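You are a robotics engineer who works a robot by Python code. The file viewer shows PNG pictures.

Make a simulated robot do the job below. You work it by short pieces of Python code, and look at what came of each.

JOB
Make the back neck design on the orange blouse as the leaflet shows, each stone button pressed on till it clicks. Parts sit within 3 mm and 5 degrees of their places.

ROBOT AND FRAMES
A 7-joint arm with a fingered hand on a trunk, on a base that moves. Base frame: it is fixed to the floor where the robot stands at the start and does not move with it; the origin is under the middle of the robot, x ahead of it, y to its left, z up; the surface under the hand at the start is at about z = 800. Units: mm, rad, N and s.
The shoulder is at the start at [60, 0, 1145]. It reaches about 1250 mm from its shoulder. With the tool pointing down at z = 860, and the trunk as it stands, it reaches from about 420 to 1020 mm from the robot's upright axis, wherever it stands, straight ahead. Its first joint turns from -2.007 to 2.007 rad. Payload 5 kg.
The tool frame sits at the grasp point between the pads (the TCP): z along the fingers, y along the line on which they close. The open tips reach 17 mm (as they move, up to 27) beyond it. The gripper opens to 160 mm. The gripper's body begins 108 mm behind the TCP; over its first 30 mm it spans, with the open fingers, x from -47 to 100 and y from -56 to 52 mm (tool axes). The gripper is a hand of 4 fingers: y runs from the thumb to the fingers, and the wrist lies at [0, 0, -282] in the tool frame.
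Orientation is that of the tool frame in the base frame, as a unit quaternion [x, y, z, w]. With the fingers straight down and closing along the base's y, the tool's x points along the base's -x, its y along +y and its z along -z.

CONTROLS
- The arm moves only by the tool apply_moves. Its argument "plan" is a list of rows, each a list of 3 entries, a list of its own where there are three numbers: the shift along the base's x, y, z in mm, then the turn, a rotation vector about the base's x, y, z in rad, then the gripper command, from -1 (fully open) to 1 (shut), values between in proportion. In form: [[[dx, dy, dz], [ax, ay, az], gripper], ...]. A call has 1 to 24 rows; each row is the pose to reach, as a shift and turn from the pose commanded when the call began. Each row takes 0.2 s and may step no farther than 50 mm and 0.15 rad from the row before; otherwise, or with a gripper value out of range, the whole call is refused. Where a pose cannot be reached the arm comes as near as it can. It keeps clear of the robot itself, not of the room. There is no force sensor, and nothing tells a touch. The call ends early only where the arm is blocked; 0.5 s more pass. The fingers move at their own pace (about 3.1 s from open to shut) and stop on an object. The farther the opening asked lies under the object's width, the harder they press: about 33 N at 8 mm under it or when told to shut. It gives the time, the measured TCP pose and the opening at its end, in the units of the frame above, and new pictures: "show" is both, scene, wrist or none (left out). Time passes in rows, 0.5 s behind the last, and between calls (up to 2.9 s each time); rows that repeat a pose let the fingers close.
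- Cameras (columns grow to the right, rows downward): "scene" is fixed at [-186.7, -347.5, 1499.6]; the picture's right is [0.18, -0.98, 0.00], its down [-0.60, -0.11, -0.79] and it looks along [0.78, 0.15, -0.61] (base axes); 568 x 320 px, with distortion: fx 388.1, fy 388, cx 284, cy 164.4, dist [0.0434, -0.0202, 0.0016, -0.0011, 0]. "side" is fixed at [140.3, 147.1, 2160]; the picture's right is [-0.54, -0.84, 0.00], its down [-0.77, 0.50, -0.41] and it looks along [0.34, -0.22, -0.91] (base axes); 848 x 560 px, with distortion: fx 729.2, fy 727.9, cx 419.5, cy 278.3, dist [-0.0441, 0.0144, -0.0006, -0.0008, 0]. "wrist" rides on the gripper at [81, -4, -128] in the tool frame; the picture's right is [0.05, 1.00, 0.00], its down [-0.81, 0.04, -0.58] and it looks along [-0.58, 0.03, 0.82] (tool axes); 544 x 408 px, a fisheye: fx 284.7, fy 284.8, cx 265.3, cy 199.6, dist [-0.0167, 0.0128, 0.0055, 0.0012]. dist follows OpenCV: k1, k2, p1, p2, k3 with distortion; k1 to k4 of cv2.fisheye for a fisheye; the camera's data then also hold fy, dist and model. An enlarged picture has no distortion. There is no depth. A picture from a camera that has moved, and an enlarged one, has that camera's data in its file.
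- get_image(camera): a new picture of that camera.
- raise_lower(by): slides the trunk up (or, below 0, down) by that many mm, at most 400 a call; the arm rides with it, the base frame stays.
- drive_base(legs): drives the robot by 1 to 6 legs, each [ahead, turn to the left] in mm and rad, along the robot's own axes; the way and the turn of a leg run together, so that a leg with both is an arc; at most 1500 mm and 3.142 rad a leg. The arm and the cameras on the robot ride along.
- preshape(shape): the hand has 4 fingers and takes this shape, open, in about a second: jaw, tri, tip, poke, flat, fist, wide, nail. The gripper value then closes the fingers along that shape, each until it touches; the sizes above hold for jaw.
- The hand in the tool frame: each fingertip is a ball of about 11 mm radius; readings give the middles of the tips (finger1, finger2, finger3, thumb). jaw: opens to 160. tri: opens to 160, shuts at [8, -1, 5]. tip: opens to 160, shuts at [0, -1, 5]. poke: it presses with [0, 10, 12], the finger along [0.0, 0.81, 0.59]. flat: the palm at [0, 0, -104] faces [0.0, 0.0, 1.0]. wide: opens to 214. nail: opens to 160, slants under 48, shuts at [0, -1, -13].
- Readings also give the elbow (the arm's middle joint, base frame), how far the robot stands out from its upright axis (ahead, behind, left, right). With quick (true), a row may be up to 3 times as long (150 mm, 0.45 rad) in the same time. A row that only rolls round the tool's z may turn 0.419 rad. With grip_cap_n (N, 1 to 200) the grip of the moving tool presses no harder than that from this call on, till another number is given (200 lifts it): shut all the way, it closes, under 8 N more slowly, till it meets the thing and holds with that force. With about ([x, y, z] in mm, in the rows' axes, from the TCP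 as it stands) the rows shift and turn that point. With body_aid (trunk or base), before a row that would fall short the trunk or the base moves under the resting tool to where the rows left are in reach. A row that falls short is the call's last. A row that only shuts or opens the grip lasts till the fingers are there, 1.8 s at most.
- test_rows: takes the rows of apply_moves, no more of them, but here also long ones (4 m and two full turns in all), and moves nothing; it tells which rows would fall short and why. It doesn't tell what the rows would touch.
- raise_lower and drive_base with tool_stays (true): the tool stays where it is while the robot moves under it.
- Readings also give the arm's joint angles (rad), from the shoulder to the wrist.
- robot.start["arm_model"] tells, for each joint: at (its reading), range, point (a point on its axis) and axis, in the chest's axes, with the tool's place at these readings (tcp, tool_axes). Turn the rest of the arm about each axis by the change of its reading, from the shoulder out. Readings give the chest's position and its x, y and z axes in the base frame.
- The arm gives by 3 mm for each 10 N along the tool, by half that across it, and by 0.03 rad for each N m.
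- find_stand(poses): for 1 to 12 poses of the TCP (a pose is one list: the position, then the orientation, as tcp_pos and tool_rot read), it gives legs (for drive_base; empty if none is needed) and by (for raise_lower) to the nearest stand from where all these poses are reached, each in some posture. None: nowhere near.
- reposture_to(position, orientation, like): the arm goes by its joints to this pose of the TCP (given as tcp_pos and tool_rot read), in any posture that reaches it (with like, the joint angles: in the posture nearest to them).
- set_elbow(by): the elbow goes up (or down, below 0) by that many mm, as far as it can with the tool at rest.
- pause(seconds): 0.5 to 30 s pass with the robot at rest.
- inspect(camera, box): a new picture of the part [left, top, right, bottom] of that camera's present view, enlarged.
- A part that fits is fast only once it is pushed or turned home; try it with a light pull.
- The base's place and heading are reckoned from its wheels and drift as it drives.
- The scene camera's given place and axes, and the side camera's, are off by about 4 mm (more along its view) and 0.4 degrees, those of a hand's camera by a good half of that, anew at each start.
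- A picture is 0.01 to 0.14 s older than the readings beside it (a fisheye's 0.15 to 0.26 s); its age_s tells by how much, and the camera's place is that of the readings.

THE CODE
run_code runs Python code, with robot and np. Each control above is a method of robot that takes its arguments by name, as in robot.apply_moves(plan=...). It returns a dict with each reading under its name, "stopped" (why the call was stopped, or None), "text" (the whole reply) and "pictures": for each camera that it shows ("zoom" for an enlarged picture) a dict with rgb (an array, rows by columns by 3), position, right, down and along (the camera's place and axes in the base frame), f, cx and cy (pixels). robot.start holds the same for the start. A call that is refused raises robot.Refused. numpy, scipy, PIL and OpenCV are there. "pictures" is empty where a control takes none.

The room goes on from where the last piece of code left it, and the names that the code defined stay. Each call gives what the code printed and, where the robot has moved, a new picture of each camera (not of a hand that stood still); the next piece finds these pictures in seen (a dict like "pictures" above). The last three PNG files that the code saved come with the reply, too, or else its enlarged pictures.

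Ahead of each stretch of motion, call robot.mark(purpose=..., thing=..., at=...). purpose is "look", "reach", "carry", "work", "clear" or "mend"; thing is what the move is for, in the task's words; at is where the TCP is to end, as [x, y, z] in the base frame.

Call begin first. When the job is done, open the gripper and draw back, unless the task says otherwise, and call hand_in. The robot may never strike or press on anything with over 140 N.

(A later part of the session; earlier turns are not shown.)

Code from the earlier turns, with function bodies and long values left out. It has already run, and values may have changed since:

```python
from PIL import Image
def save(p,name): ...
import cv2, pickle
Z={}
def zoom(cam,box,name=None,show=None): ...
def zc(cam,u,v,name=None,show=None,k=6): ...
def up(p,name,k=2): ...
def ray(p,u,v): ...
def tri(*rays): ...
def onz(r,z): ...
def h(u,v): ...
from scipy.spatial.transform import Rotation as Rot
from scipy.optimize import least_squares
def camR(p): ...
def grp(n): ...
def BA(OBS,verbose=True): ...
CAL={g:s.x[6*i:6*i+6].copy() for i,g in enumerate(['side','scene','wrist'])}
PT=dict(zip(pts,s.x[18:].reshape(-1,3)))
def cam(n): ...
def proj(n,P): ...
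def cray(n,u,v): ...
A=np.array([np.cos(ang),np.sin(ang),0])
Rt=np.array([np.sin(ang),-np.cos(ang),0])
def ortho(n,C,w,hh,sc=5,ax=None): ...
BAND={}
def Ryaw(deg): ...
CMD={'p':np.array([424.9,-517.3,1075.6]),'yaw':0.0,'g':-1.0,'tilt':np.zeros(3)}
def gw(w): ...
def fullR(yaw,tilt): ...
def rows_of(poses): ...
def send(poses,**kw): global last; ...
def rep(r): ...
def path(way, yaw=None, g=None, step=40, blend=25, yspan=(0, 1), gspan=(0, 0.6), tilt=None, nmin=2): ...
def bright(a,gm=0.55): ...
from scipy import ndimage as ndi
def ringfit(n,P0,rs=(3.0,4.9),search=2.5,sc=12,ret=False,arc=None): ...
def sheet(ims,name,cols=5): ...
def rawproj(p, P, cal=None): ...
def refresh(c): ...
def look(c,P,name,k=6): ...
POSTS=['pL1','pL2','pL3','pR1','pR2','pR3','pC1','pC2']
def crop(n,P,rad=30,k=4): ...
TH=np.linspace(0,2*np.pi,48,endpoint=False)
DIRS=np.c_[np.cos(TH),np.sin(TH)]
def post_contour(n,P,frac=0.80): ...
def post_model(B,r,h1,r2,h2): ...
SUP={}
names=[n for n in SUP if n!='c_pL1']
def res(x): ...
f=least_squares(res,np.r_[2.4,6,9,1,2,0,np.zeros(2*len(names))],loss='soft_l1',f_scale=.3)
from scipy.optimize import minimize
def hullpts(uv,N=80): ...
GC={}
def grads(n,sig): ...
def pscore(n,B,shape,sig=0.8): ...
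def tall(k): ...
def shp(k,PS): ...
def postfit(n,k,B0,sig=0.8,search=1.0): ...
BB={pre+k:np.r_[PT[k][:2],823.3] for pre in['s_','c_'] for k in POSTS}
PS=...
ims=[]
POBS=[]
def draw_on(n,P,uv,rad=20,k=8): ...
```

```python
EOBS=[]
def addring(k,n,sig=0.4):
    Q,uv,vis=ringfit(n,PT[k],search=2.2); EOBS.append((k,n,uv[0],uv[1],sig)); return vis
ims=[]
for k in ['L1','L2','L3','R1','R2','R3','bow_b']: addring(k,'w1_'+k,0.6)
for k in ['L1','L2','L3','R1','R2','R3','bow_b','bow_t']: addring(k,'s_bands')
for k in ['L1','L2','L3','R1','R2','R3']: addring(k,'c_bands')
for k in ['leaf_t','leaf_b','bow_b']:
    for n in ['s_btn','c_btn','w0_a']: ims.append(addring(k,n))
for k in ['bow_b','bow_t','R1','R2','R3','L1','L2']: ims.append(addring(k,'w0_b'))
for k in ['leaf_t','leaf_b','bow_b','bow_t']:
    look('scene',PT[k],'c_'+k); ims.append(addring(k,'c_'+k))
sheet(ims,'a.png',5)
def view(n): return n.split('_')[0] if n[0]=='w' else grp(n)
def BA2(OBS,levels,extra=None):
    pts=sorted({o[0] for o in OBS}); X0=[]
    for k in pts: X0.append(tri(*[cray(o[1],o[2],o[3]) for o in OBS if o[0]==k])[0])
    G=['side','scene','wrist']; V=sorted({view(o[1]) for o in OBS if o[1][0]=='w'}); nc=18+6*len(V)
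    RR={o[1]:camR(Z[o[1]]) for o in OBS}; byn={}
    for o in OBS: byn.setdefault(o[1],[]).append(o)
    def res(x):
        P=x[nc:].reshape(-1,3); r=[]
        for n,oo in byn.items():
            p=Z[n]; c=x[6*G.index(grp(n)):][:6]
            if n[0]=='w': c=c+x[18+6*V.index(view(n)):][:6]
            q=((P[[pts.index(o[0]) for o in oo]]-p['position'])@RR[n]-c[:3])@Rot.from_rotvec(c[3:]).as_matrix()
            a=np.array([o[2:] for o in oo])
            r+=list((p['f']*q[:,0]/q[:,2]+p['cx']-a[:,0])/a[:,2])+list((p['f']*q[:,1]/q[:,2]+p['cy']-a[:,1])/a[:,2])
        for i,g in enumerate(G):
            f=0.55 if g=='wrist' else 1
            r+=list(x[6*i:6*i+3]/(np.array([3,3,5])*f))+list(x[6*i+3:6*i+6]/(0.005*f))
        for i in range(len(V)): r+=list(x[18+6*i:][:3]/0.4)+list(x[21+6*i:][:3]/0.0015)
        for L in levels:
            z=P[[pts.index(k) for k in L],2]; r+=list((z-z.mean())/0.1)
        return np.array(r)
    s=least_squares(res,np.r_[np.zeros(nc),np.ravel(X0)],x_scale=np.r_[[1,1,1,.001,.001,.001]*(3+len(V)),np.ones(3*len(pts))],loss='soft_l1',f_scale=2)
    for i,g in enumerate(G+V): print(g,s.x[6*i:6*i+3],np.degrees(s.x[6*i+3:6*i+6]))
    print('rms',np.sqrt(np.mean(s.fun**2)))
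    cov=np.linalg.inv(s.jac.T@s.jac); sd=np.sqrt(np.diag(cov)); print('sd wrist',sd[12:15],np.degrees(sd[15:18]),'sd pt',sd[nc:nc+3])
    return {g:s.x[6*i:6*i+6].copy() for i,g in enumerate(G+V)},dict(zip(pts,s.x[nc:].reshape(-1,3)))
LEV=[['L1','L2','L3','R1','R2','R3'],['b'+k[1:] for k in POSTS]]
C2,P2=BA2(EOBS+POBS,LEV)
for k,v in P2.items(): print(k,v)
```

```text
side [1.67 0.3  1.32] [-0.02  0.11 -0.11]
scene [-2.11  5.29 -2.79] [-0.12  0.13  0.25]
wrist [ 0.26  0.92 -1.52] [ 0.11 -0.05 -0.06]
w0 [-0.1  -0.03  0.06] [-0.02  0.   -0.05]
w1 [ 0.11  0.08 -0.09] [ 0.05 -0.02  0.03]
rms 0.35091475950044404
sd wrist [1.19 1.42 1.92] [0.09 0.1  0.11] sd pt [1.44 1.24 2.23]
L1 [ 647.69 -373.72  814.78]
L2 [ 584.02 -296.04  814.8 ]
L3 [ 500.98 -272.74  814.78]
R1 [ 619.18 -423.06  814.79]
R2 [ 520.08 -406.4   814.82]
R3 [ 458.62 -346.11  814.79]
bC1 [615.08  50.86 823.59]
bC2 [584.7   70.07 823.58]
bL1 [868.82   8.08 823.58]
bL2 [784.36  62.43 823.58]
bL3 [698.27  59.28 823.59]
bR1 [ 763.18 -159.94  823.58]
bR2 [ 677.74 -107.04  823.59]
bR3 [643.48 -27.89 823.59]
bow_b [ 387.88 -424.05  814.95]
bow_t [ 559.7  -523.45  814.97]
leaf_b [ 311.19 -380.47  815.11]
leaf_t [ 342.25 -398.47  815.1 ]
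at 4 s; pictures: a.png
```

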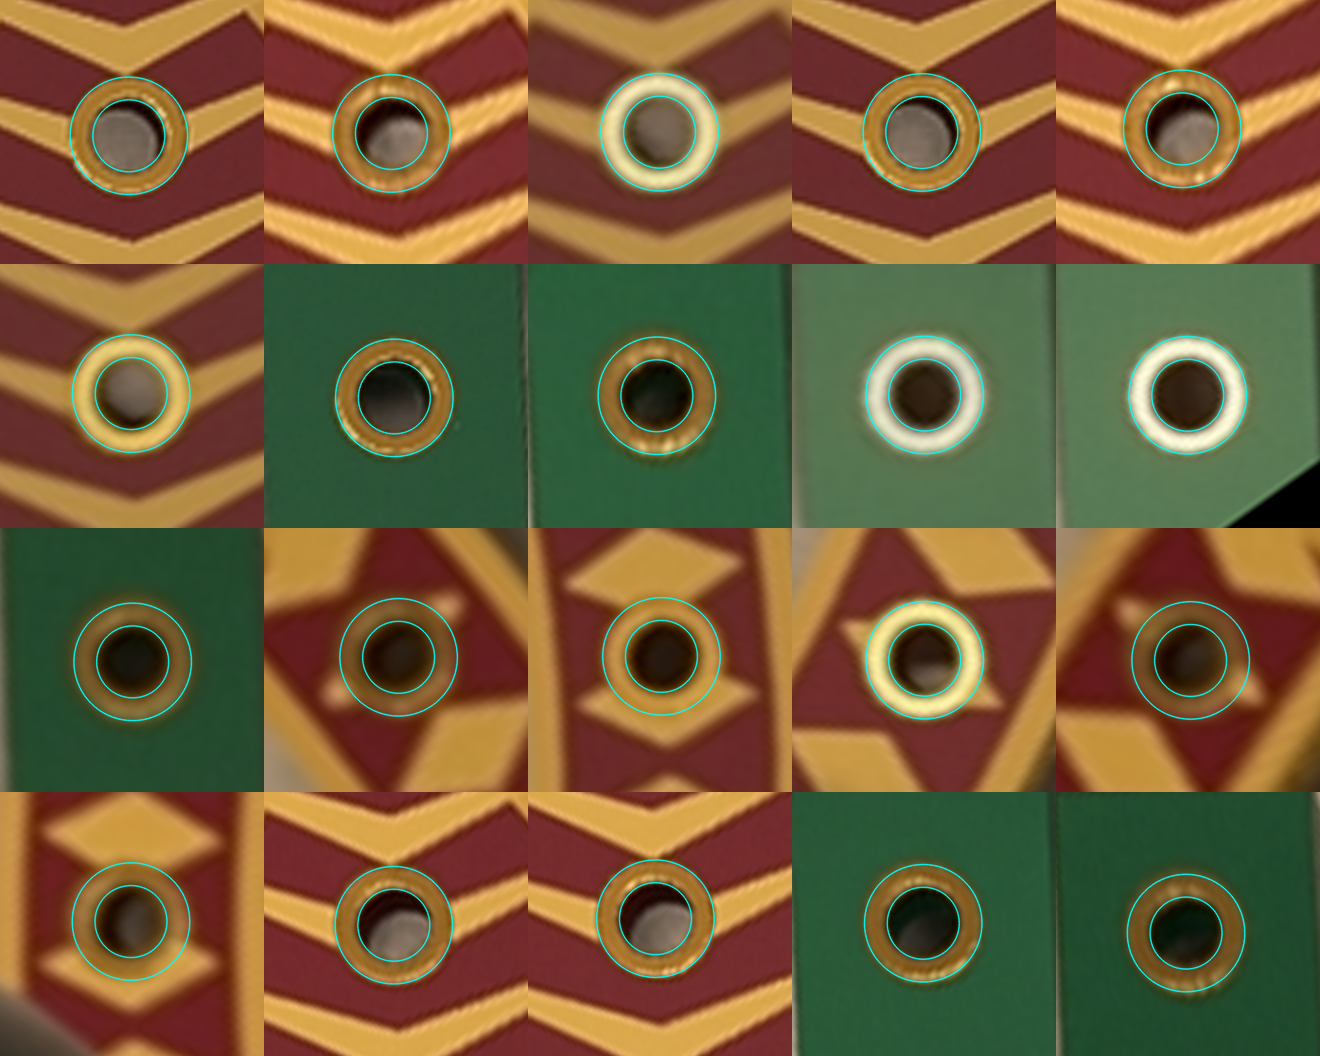

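```python
CAL.update(C2); PT.update(P2)
def cam(n):
    p=Z[n]
    if 'fix' in p: return p['fix']
    c=CAL[grp(n)].copy(); R=camR(p)
    if n[0]=='w' and view(n) in CAL: c=c+CAL[view(n)]
    return np.array(p['position'])+R@c[:3], R@Rot.from_rotvec(c[3:]).as_matrix()
def s25(u,v): return ((u+.5)/2.5-.5,(v+.5)/2.5-.5)
def spherefit(obs,X0):
    def res(x): return [np.linalg.norm(np.cross(x[:3]-cray(*o)[0],cray(*o)[1]))-x[3] for o in obs]
    f=least_squares(res,np.r_[X0,11]); return f.x,np.std(f.fun)
Tp=np.array(last['tcp_pos']); TR=Rot.from_quat(last['tool_rot'])
def tool(P): return TR.inv().apply(np.asarray(P)-Tp)
fi=[('w1_fi',u-544,v) for u,v in [(626,300),(637,245),(640,345),(680,390),(720,413),(662,215)]]+[('c1_tips',*s25(u,v)) for u,v in [(649,455),(635,413),(642,488),(618,521),(560,540)]]
th=[('w1_th',u,v) for u,v in [(461,350),(452,290),(440,415),(402,465),(345,488),(422,252)]]+[('c1_tips',*s25(u,v)) for u,v in [(852,635),(868,590),(900,558),(860,690),(880,720)]]
for nm,o,y in [('finger',fi,28),('thumb',th,-30)]:
    x,e=spherefit(o,Tp+TR.apply([0,y,-12])); print(nm,tool(x[:3]),x[3],e)
def onx(n,u,v,x):
    o,d=cray(n,u,v); o=tool(o); d=TR.inv().apply(d); return o+d*(x-o[0])/d[0]
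print('joint caps', tool(tri(cray('w1_a',*h(962,690)),cray('c1_tips',*s25(386,378)))[0]), tool(tri(cray('w1_a',*h(40,645)),cray('c1_tips',*s25(1057,722)))[0]))
for x in (3,5,7):
    print(x,'nail finger',onx('w1_fi',676-544,185,x),onx('w1_fi',660-544,215,x-5),'thumb',onx('w1_th',411,212,x),onx('w1_th',424,250,x-5))
print('scene nail finger',[onx('c1_tips',*s25(580,556),x) for x in(3,5,7)],[onx('c1_tips',*s25(618,528),x) for x in(-3,-5,-7)])
print('spare', tool(tri(cray('s1_tips',205,430),cray('c1_hand',*h(192,300)))[0]),tool(tri(cray('s1_tips',343,441),cray('c1_hand',*h(246,298)))[0]))
print('cam',tool(cam('w1_a')[0]))
```

```text
finger [-3.64 27.04 -6.41] 10.448226653392812 0.9181627623772375
thumb [ -1.06 -35.36 -10.81] 13.832635639837589 0.2009370449511466
joint caps [ 13.12  48.15 -22.58] [ 12.67 -56.66 -20.24]
3 nail finger [ 3.   22.29  4.41] [-2.   21.69  6.87] thumb [  3.   -28.17   6.71] [ -2.   -27.26   7.81]
5 nail finger [ 5.   21.59  1.03] [ 0.   21.05  3.63] thumb [  5.   -27.59   3.27] [  0.   -26.73   4.55]
7 nail finger [ 7.   20.89 -2.36] [ 2.   20.4   0.39] thumb [  7.   -27.    -0.18] [  2.   -26.2    1.29]
scene nail finger [array([ 3.  , 19.29,  1.29]), array([ 5.  , 18.27, -0.64]), array([ 7.  , 17.25, -2.58])] [array([-3.  , 17.22, -0.97]), array([-5.  , 18.23,  0.94]), array([-7.  , 19.24,  2.85])]
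spare [ 30.02 129.84  -9.63] [ 42.09 102.97 -30.97]
cam [  81.29   -5.16 -128.06]
at 4 s; pictures: none, as the robot has not moved
```

```python
def axes(yaw):
    a=np.radians(yaw); return np.array([np.cos(a),np.sin(a),0]),np.array([-np.sin(a),np.cos(a),0])  # fwd (= -tool x), tool y
def lean(yaw,deg): return axes(yaw)[0]*np.radians(deg)
fw,ty=axes(-30)
mid=np.r_[BAND['R']['mid']+[-0.6,-0.55],0]
g0=mid+2.5*ty+[0,0,814.0]
robot.mark(purpose='reach',thing='right neck band',at=[float(a) for a in g0])
r=send(path([g0],tilt=lean(-30,3),yspan=(0,.6),step=16))
def shots(P,tag,kw=3.2,ks=6):
    for c in ['side','scene','wrist']: refresh(c)
    a=look('wrist',P,'w%s_m'%tag,kw); b=look('scene',P,'c%s_m'%tag,ks)
    Image.fromarray(bright(cv2.resize(a['rgb'],None,fx=1.8,fy=1.8,interpolation=cv2.INTER_CUBIC),.75)).save('a.png')
    Image.fromarray(bright(cv2.resize(b['rgb'],None,fx=2,fy=2,interpolation=cv2.INTER_CUBIC),.75)).save('b.png')
shots(g0,'2',ks=4.5)
```

```text
t 5.8 tcp [515.3, -401.0, 812.7] err [-1.67  0.52 -1.3 ] rot err deg [-0.01  0.1  -0.16] w 36.0
  tips [[30.0, 123.8, -14.5], [0.4, 28.1, -11.6], [-29.8, 124.3, -14.1], [0.7, -30.7, -14.0]] q [0.963, 0.754, 0.276, 1.944, -0.291, 0.492, -1.545] elbow [281.1, -301.3, 1481.6]
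at 6 s; pictures: scene, wrist, side, a.png, b.png
```

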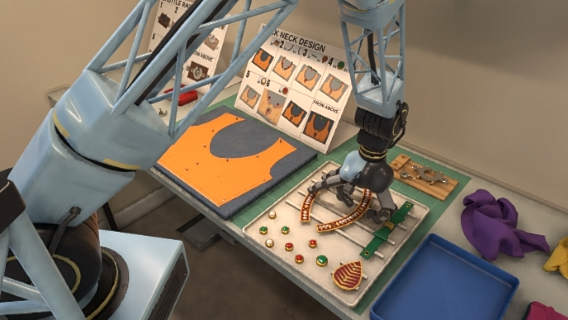

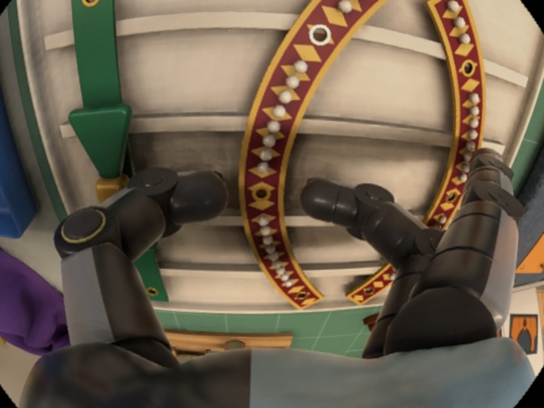

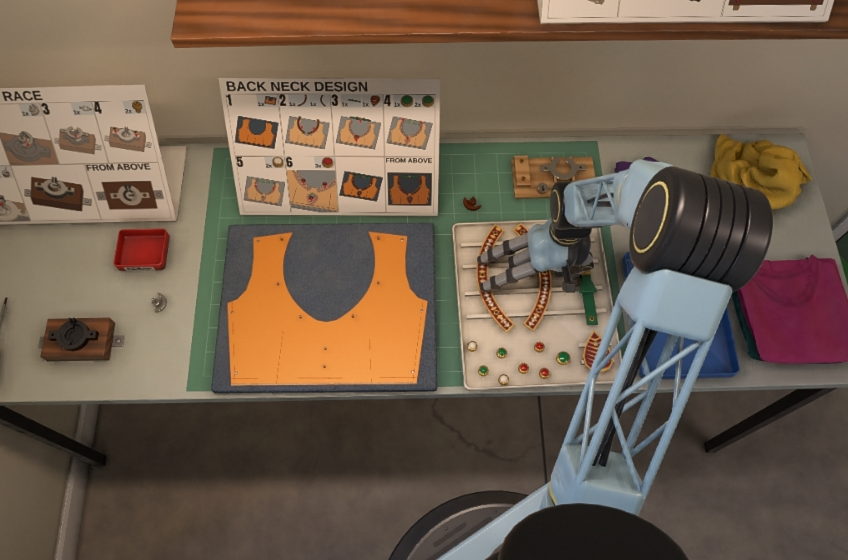

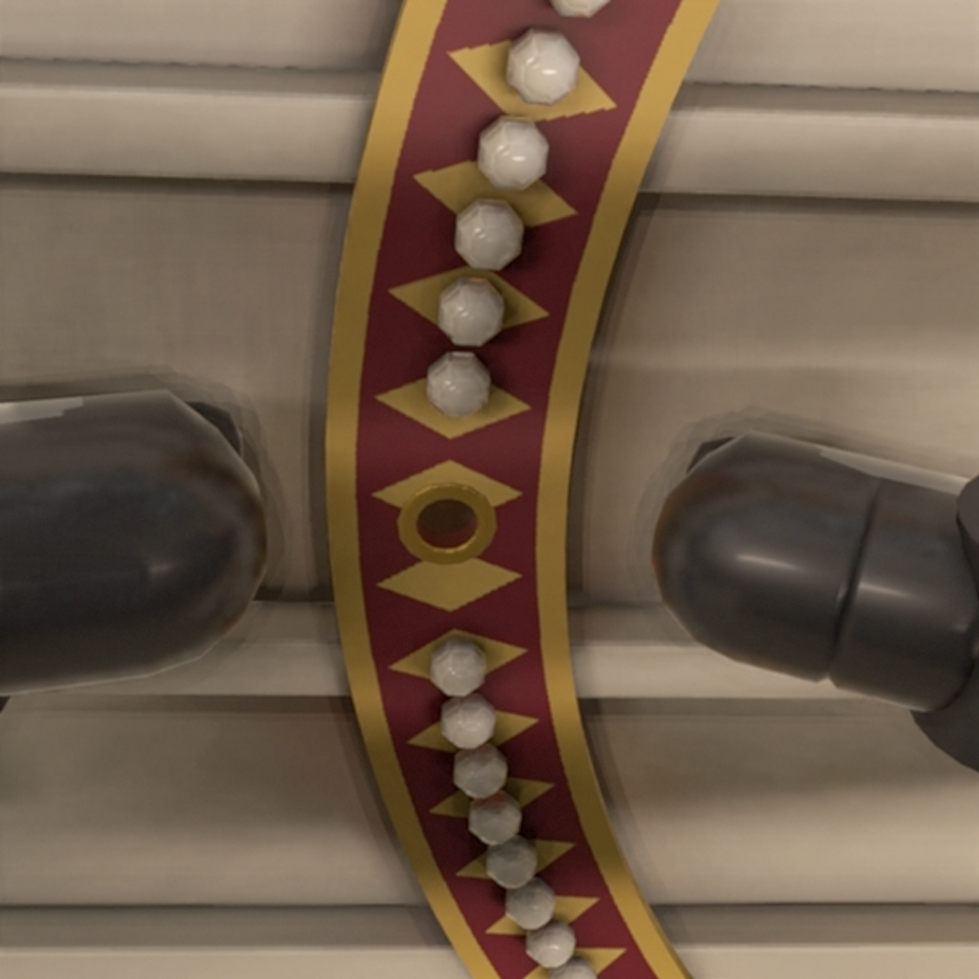

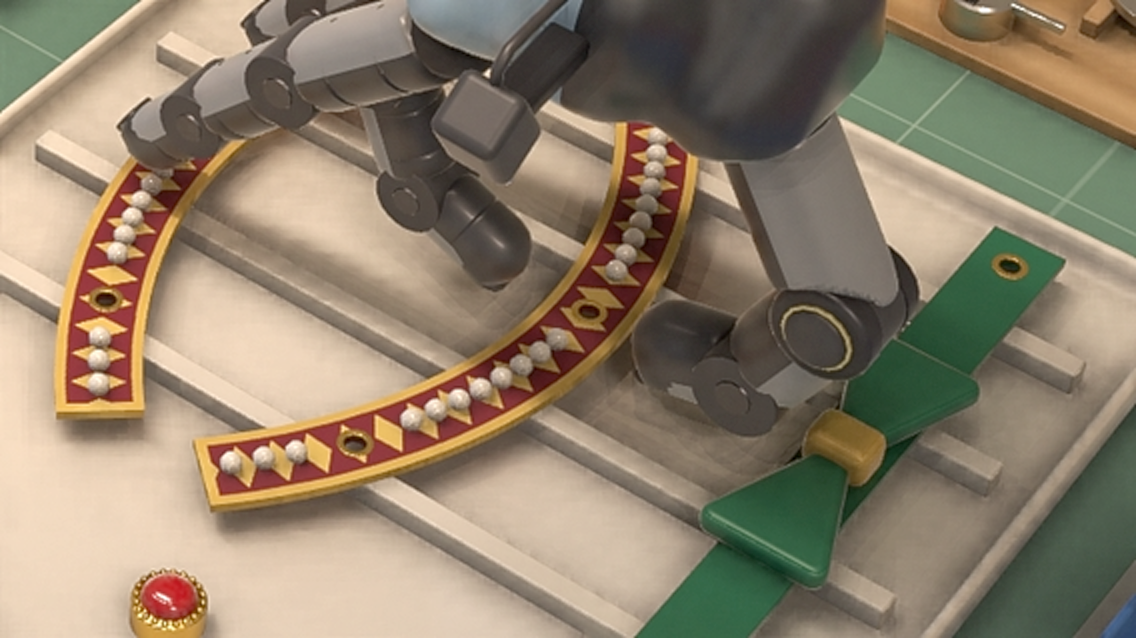

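```python
def wrist_rings(tag,keys,P=None,search=2.5):
    out=[];ims=[]
    for k in keys:
        X=PT[k] if P is None else P[k]
        n='w%s_%s'%(tag,k); look('wrist',X,n); Q,uv,vis=ringfit(n,X,search=search); out.append((k,n,uv[0],uv[1],0.6)); ims.append(vis); print(k,Q-X,end='; ')
    print(); return out,ims
def pnp(tag,obs,P=None,sp=0.8,sr=0.003):
    P=PT if P is None else P; v='w'+tag
    def res(x):
        CAL[v]=x; r=[]
        for k,n,u,vv,sg in obs: r+=list((proj(n,P[k])-[u,vv])/sg)
        return np.r_[r,x[:3]/sp,x[3:]/sr]
    f=least_squares(res,np.zeros(6),x_scale=[1,1,1,.001,.001,.001],loss='soft_l1',f_scale=2); CAL[v]=f.x
    R=camR(Z[obs[0][1]]); dp=R@f.x[:3]; dr=R@f.x[3:]; o=np.array(Z[obs[0][1]]['position'])
    dt=dp+np.cross(dr,np.array(last['tcp_pos'])-o)
    print('pnp',tag,'TCP true-read',dt,'rot',np.degrees(dr),'res px',f.fun[:-6]*0.6)
    return np.array(last['tcp_pos'])+dt, Rot.from_rotvec(dr)*Rot.from_quat(last['tool_rot'])
o2,ims=wrist_rings('2',['R1','R2','R3','L3','bow_t','L2']); sheet(ims,'a.png',3)
Tp,TR=pnp('2',o2[:5]); print(Tp)
def s18(u,v): return ((u+.5)/1.8-.5,(v+.5)/1.8-.5)
for x in (3,4,5):
    a=onx('w2_m',*s18(703,443),x); b=onx('w2_m',*s18(228,410),x); print(x,a,b,Tp+TR.apply(a),Tp+TR.apply(b))
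print(tool(tri(cray('w2_m',*s18(703,443)),cray('c2_m',*h(493,291)))[0]),tri(cray('w2_m',*s18(703,443)),cray('c2_m',*h(493,291))))
print('band mid in tool',tool(mid+[0,0,813]))
```

```text
R1 [-2.33  0.21  0.  ]; R2 [-2.51  0.27  0.  ]; R3 [-2.36  0.17  0.  ]; L3 [-2.63 -0.15  0.  ]; bow_t [-2.39  0.41  0.  ]; L2 [-2.65  0.08  0.  ]; 
pnp 2 TCP true-read [ 2.32 -0.22  0.27] rot [ 0.05  0.09 -0.01] res px [ 0.12 -0.54  0.4   0.1  -0.44 -0.06  0.3   0.49 -0.33  0.15]
[ 517.62 -401.22  812.97]
3 [ 3.   22.3   3.27] [  3.   -25.8    5.35] [ 526.29 -380.31  810.86] [ 502.2  -421.74  806.31]
4 [ 4.   21.94  1.58] [  4.   -25.54   3.64] [ 525.21 -380.19  812.53] [ 501.43 -421.1   808.04]
5 [ 5.   21.59 -0.1 ] [  5.   -25.28   1.92] [ 524.13 -380.08  814.2 ] [ 500.65 -420.45  809.76]
[ 5.45 21.63 -0.65] (array([ 523.75, -379.85,  814.75]), [0.19, 0.19])
band mid in tool [ 0.4  -3.08 -0.19]
at 6 s; pictures: a.png
```

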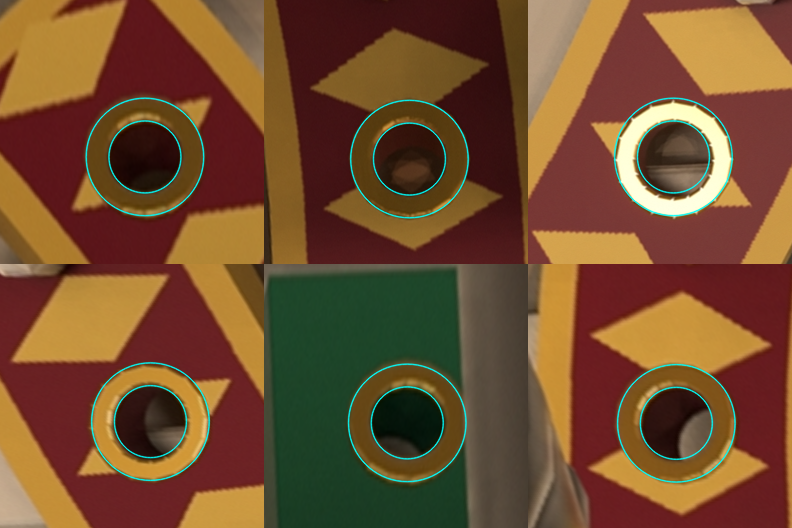

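```python
g1=CMD['p']+[0,0,-2.3]
r=send([(g1,-30,CMD['g']),(g1,-30,1.0),(g1,-30,1.0)],grip_cap_n=6)
shots(g1,'3',ks=4.5)
```

```text
t 7.9 tcp [516.8, -401.7, 813.7] err [-0.17 -0.18  2.  ] rot err deg [ 0.57 -0.42 -0.05] w 14.5
  tips [[30.5, 115.9, -7.6], [-0.8, 15.8, -11.7], [-30.3, 116.2, -8.0], [0.3, -22.3, -13.5]] q [0.977, 0.757, 0.288, 1.943, -0.284, 0.494, -1.557] elbow [275.7, -305.9, 1479.1]
at 8 s; pictures: scene, wrist, side, a.png, b.png
```

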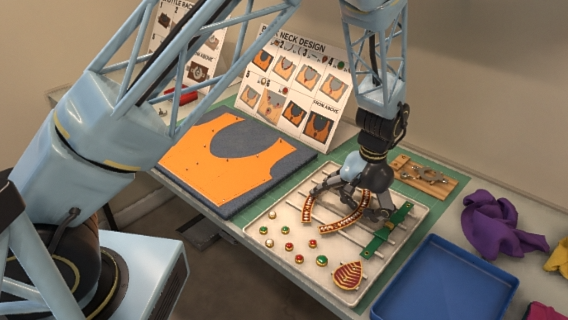

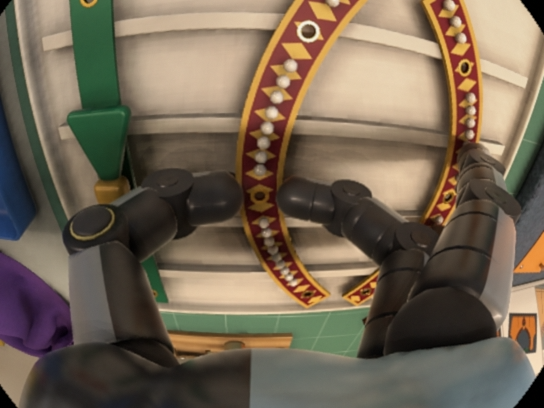

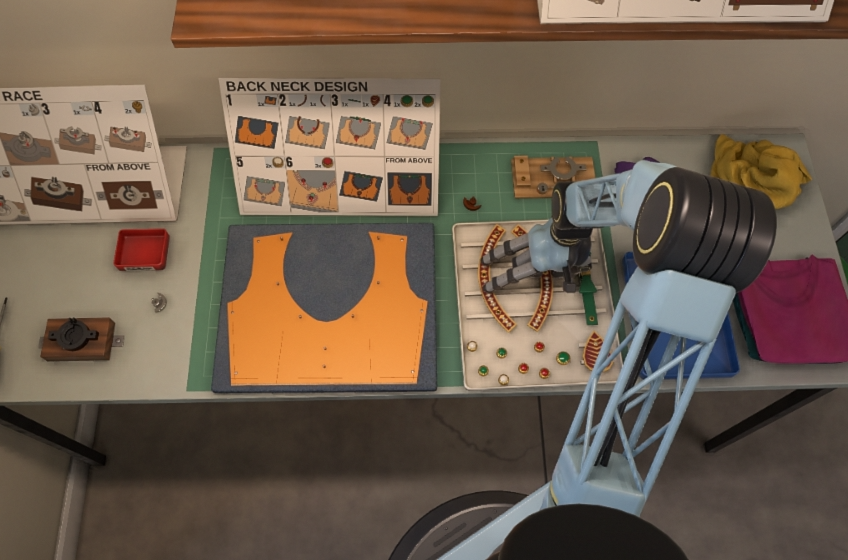

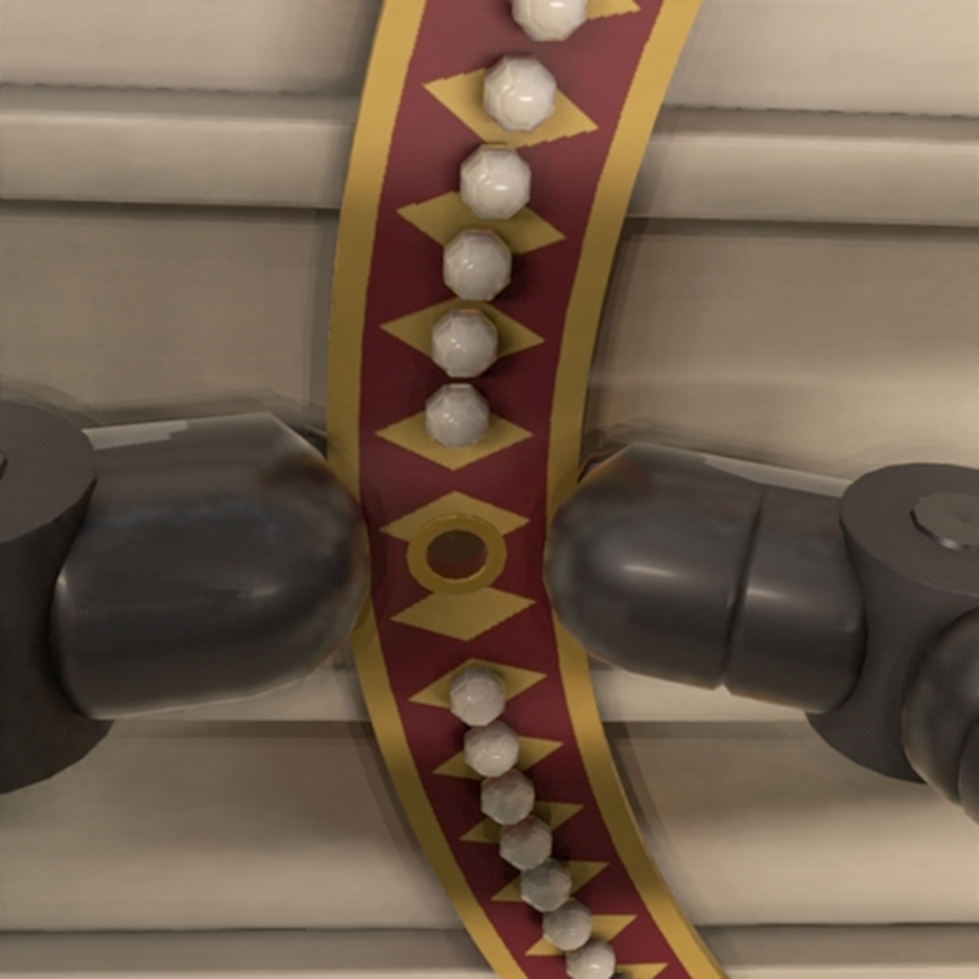

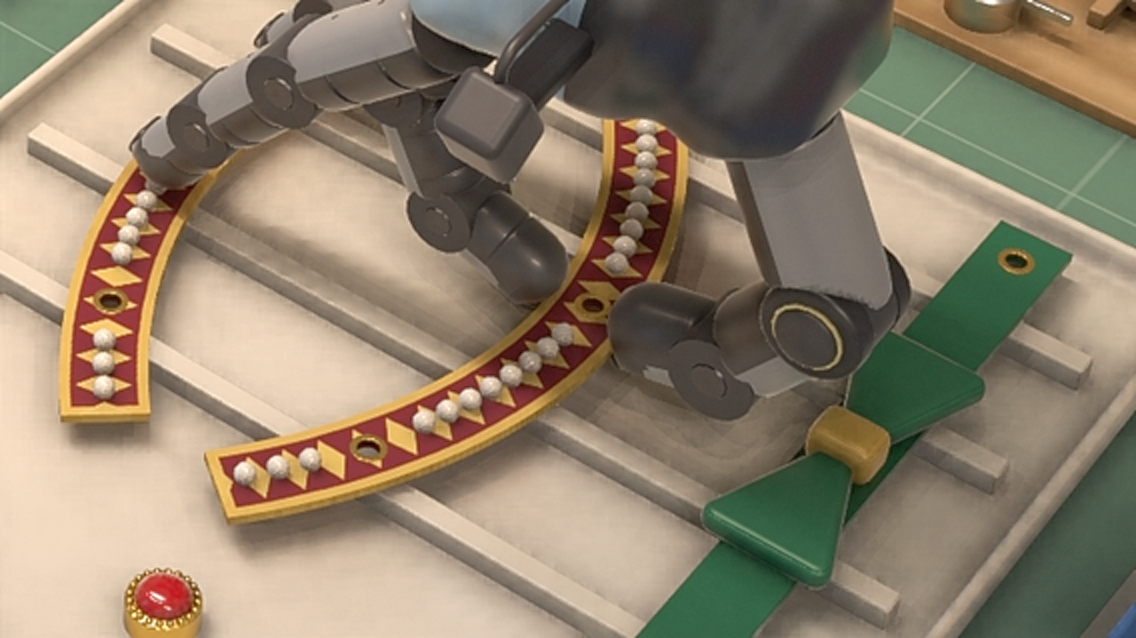

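```python
robot.mark(purpose='carry',thing='right neck band',at=[673.,-101.,828.])
r=send([(g1+[0,0,dz],-30,1.0) for dz in (4,11,19,28,38,46,50)])
shots(CMD['p'],'4',kw=2.2,ks=4)
```

```text
t 9.7 tcp [514.8, -403.6, 860.5] err [-2.17 -2.08 -1.2 ] rot err deg [-0.15  0.01 -0.05] w 13.7
  tips [[30.7, 94.3, 3.1], [-0.8, 15.8, -11.7], [-29.6, 93.8, 5.3], [-0.1, -23.4, -12.4]] q [0.993, 0.677, 0.311, 1.95, -0.267, 0.565, -1.566] elbow [260.6, -282.7, 1508.4]
at 10 s; pictures: scene, wrist, side, a.png, b.png
```

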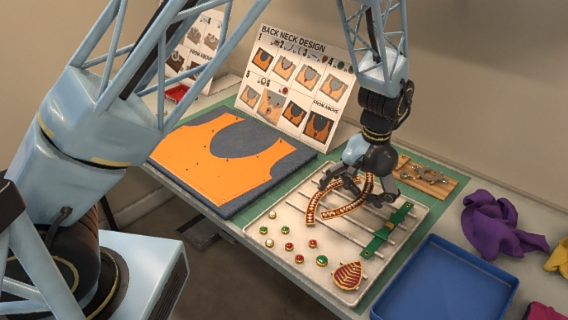

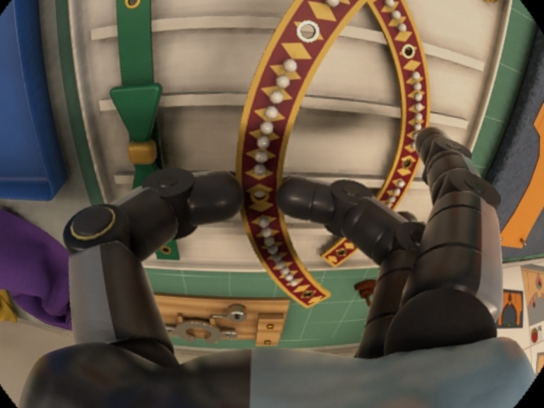

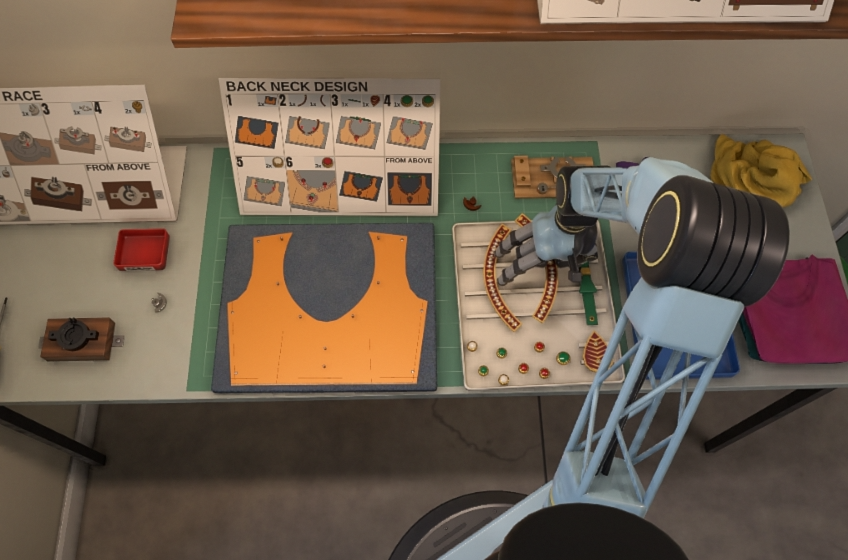

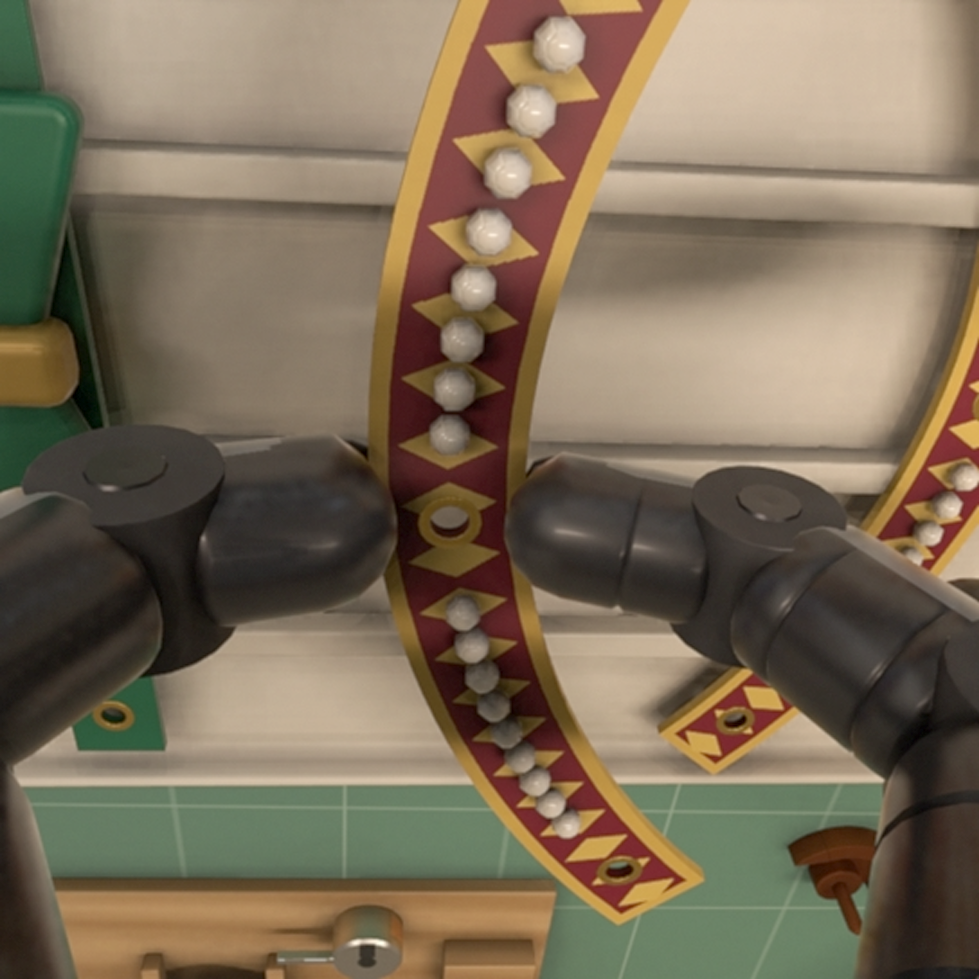

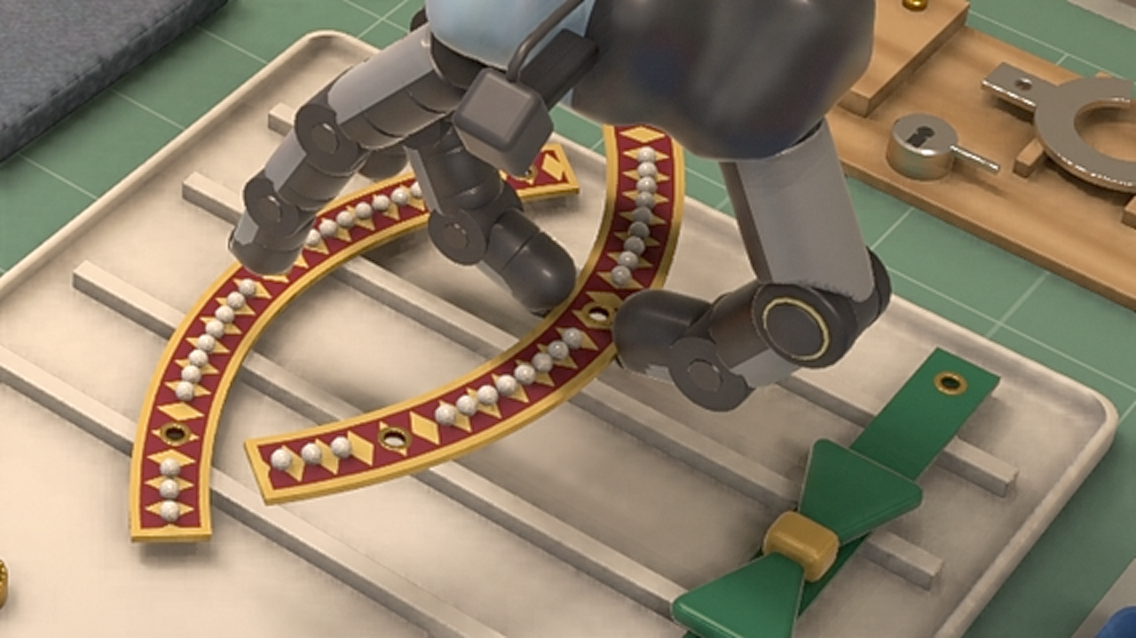

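```python
r=robot.pause(seconds=0.5); last=r; print(r['text'])
shots(CMD['p'],'5',kw=1.5,ks=4)
```

```text
time_s: 10.2
tcp_pos: [514.8, -403.6, 860.3]
tool_rot: [0.259, 0.965, 0.024, 0.006]
grip_width: 13.7
shape: nail
fingertips: [[30.7, 94.3, 3.1], [-0.8, 15.8, -11.7], [-29.6, 93.8, 5.3], [-0.1, -23.4, -12.4]]
joint angles: [0.993, 0.677, 0.311, 1.95, -0.267, 0.565, -1.566]
elbow: [260.6, -282.7, 1508.4]
trunk travel left (down, up): [-500.0, 490.0]
robot x, y, heading: [1.5, 2.3, 0.003]
stands out: [605.0, 310.0, 350.0, 490.0]
chest position: [1.0, -1.1, 1144.9]
chest axes: [[1.0, 0.0, -0.0001], [0.0, 1.0, 0.0001], [0.0001, -0.0001, 1.0]]
at 10 s; pictures: scene, wrist, side, a.png, b.png
```

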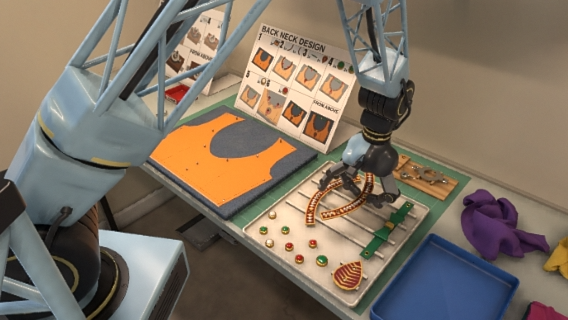

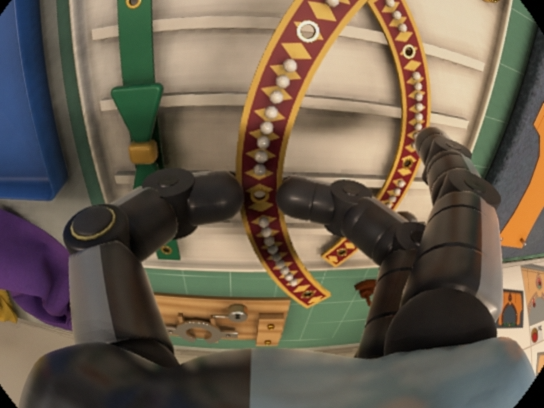

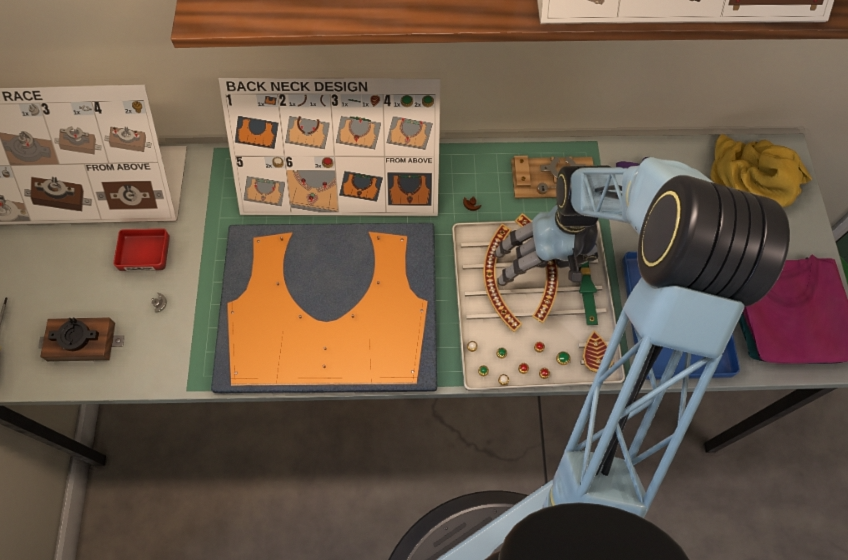

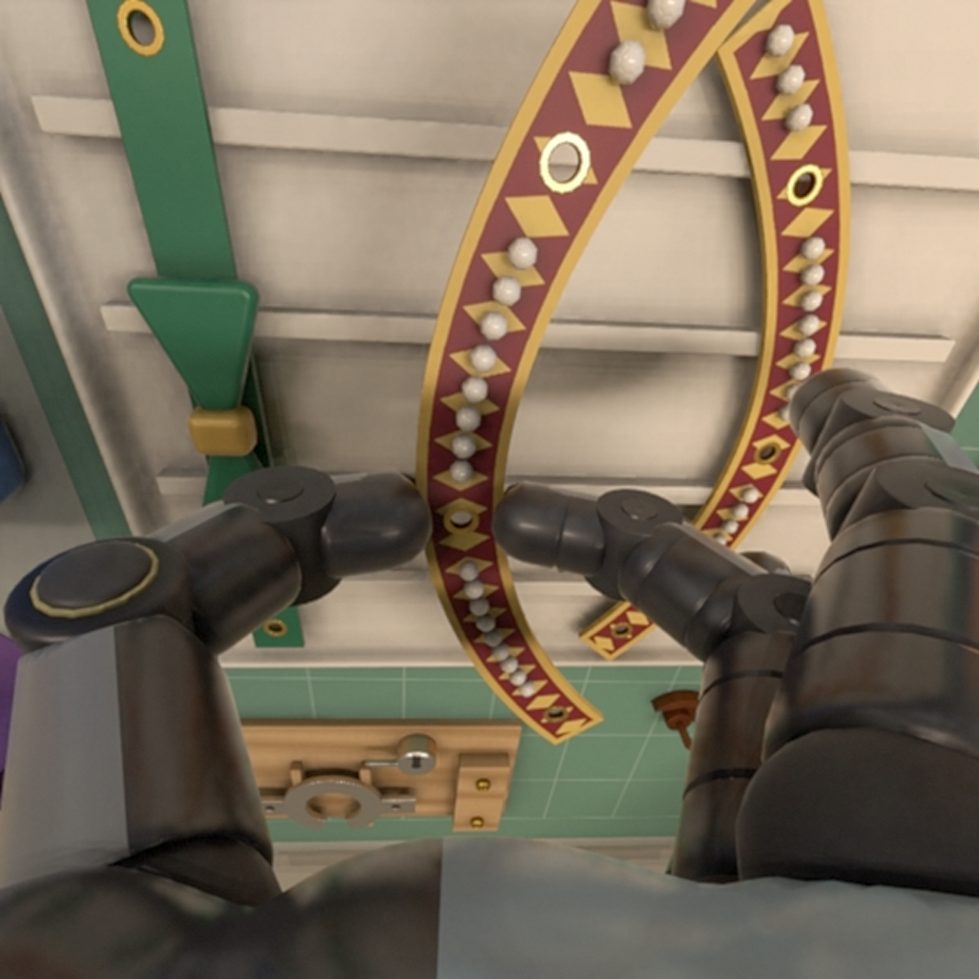

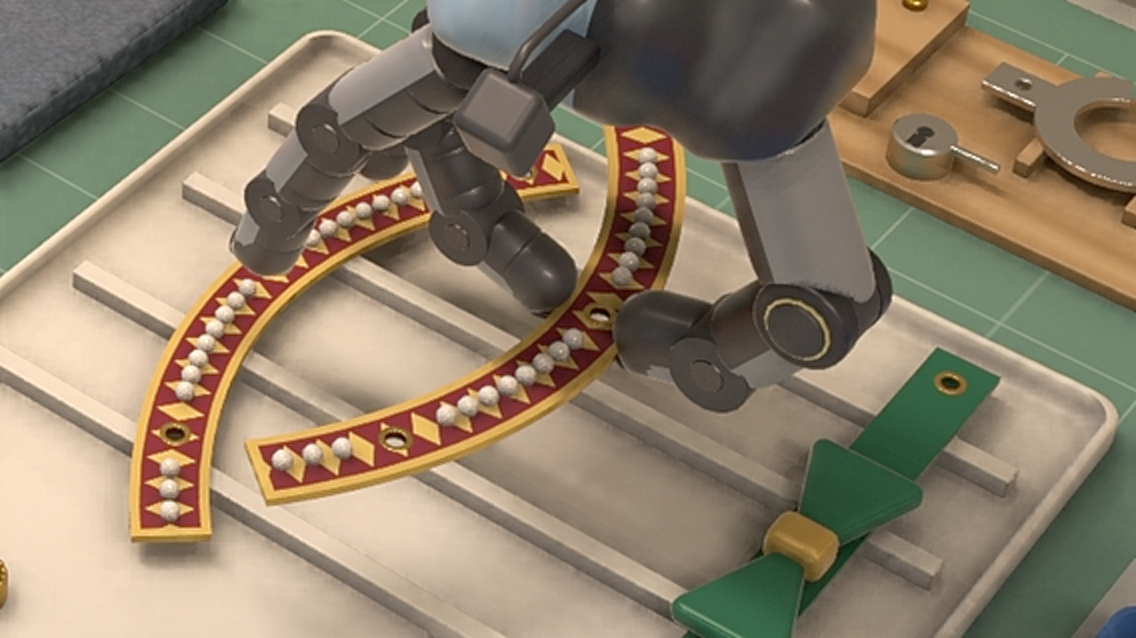

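```python
o5,ims=wrist_rings('5',['bow_t','bow_b','leaf_t'][:2],search=3.5)
Tp,TR=pnp('5',o5,sp=1.2,sr=0.002); print(Tp)
# held band: first guess from the grasp
H0={k:PT[k]+[0,0,47.5] for k in ['R1','R2','R3']}
def find_held(tag,H0,cams=('wrist','scene','side'),search=5):
    out=[];ims=[]
    for k,X in H0.items():
        for c in cams:
            n='%s%s_h%s'%({'wrist':'w','scene':'c','side':'s'}[c],tag,k); look(c,X,n); Q,uv,vis=ringfit(n,X,search=search)
            cv2.putText(vis,n,(3,15),0,.5,(255,255,255),1); out.append((k,n,uv[0],uv[1],0.6 if c=='wrist' else .4)); ims.append(vis)
    return out,ims
oh,ims2=find_held('5',H0); sheet(ims2+ims,'a.png',3)
```

```text
bow_t [-1.35  2.05  0.  ]; bow_b [-0.77  1.58  0.  ]; 
pnp 5 TCP true-read [ 0.89 -1.42  0.54] rot [-0.05 -0.03 -0.01] res px [-0.03  0.02  0.    0.03]
[ 515.69 -405.02  860.84]
at 10 s; pictures: a.png
```

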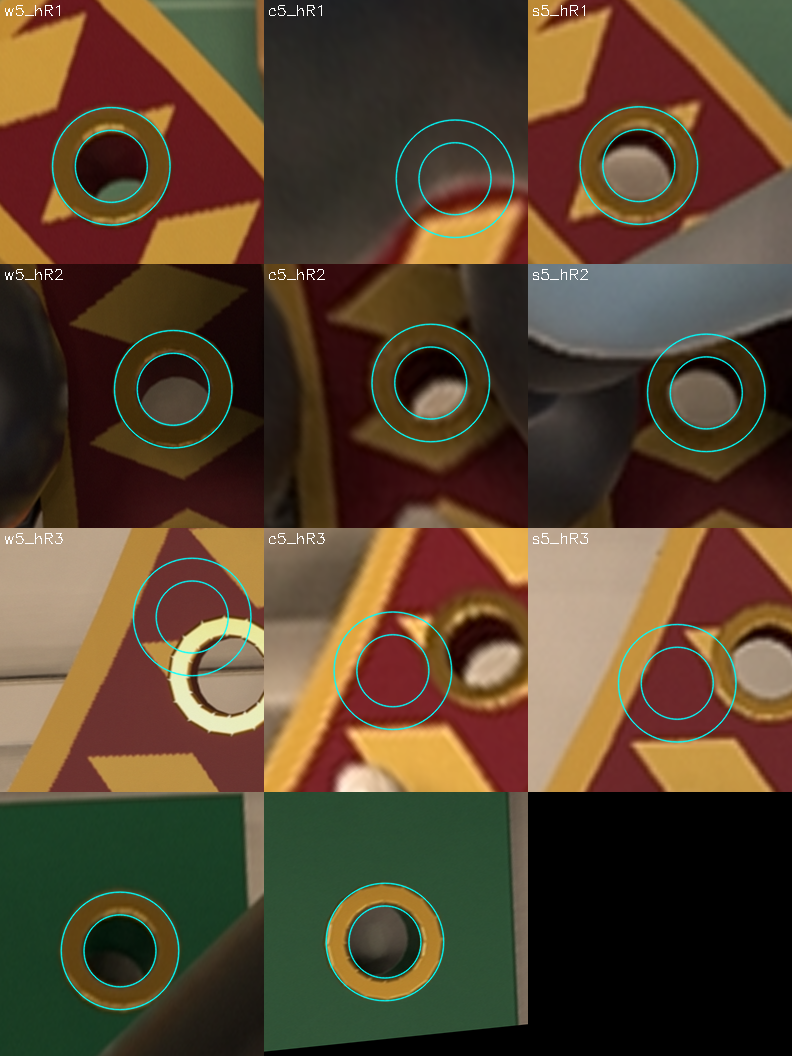

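```python
o3,ims=find_held('5',{'R3':H0['R3']+8*Rt-1.2*A},search=3); sheet(ims,'a.png',3)
oh=[o for o in oh if o[0]!='R3' and o[1]!='c5_hR1']+o3
def solve_held(tag,model,oh,ofix,sp=1.2,sr=0.002,init=None,tiltprior=None):
    keys=list(model); M=np.array([model[k] for k in keys]); c=M.mean(0); v='w'+tag
    def place(x): return Rot.from_rotvec(x[9:12]).apply(M-c)+c+x[6:9]
    def res(x):
        CAL[v]=x[:6]; P=dict(zip(keys,place(x))); r=[]
        for k,n,u,vv,sg in oh: r+=list((proj(n,P[k])-[u,vv])/sg)
        for k,n,u,vv,sg in ofix: r+=list((proj(n,PT[k])-[u,vv])/sg)
        return np.r_[r,x[:3]/sp,x[3:6]/sr,x[9:11]/(0.3 if tiltprior is None else tiltprior)]
    x0=np.zeros(12)
    if init is not None: x0[6:]=init
    f=least_squares(res,x0,x_scale=[1,1,1,.001,.001,.001]*2,loss='soft_l1',f_scale=2); CAL[v]=f.x[:6]
    n=[o[1] for o in oh+ofix if o[1][0]=='w'][0]; R=camR(Z[n]); dp=R@f.x[:3]; dr=R@f.x[3:6]; o=np.array(Z[n]['position'])
    dt=dp+np.cross(dr,np.array(last['tcp_pos'])-o)
    sd=np.sqrt(np.diag(np.linalg.inv(f.jac.T@f.jac)))
    print('TCP true-read',dt,'rot',np.degrees(dr),'part rot deg',np.degrees(f.x[9:12]),'sd',sd[6:9],np.degrees(sd[9:]),'\n res',f.fun[:-8])
    return dict(zip(keys,place(f.x))),np.array(last['tcp_pos'])+dt,Rot.from_rotvec(dr)*Rot.from_quat(last['tool_rot'])
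MR={k:PT[k].copy() for k in ['R1','R2','R3']}
Hh,Tp,TR=solve_held('5',MR,oh,o5,init=[0,0,47,0,0,0])
for k,v in Hh.items(): print(k,v,tool(v))
print(Tp,Tp-CMD['p'])
nrm=np.cross(tool(Hh['R1'])-tool(Hh['R2']),tool(Hh['R3'])-tool(Hh['R2'])); print(nrm/np.linalg.norm(nrm))
```

```text
TCP true-read [ 0.89 -1.46  0.55] rot [-0.02 -0.04 -0.01] part rot deg [0.03 0.82 3.35] sd [0.08 0.07 0.14] [0.29 0.12 0.04] 
 res [ 0.42  0.01  0.36  0.35 -0.21 -0.06 -0.33 -0.02  0.41 -0.15 -0.16  0.25 -0.68 -0.22 -0.18  0.02 -0.07  0.11  0.18 -0.3 ]
R1 [ 617.68 -420.07  862.33] [-95.79  38.12   0.4 ]
R2 [ 517.79 -409.23  863.78] [-3.9  -2.41 -3.05]
R3 [ 452.91 -352.63  864.69] [80.6  14.11 -3.14]
[ 515.69 -405.06  860.85] [-1.28 -3.54 -0.85]
[-0.01  0.06 -1.  ]
at 10 s; pictures: a.png
```

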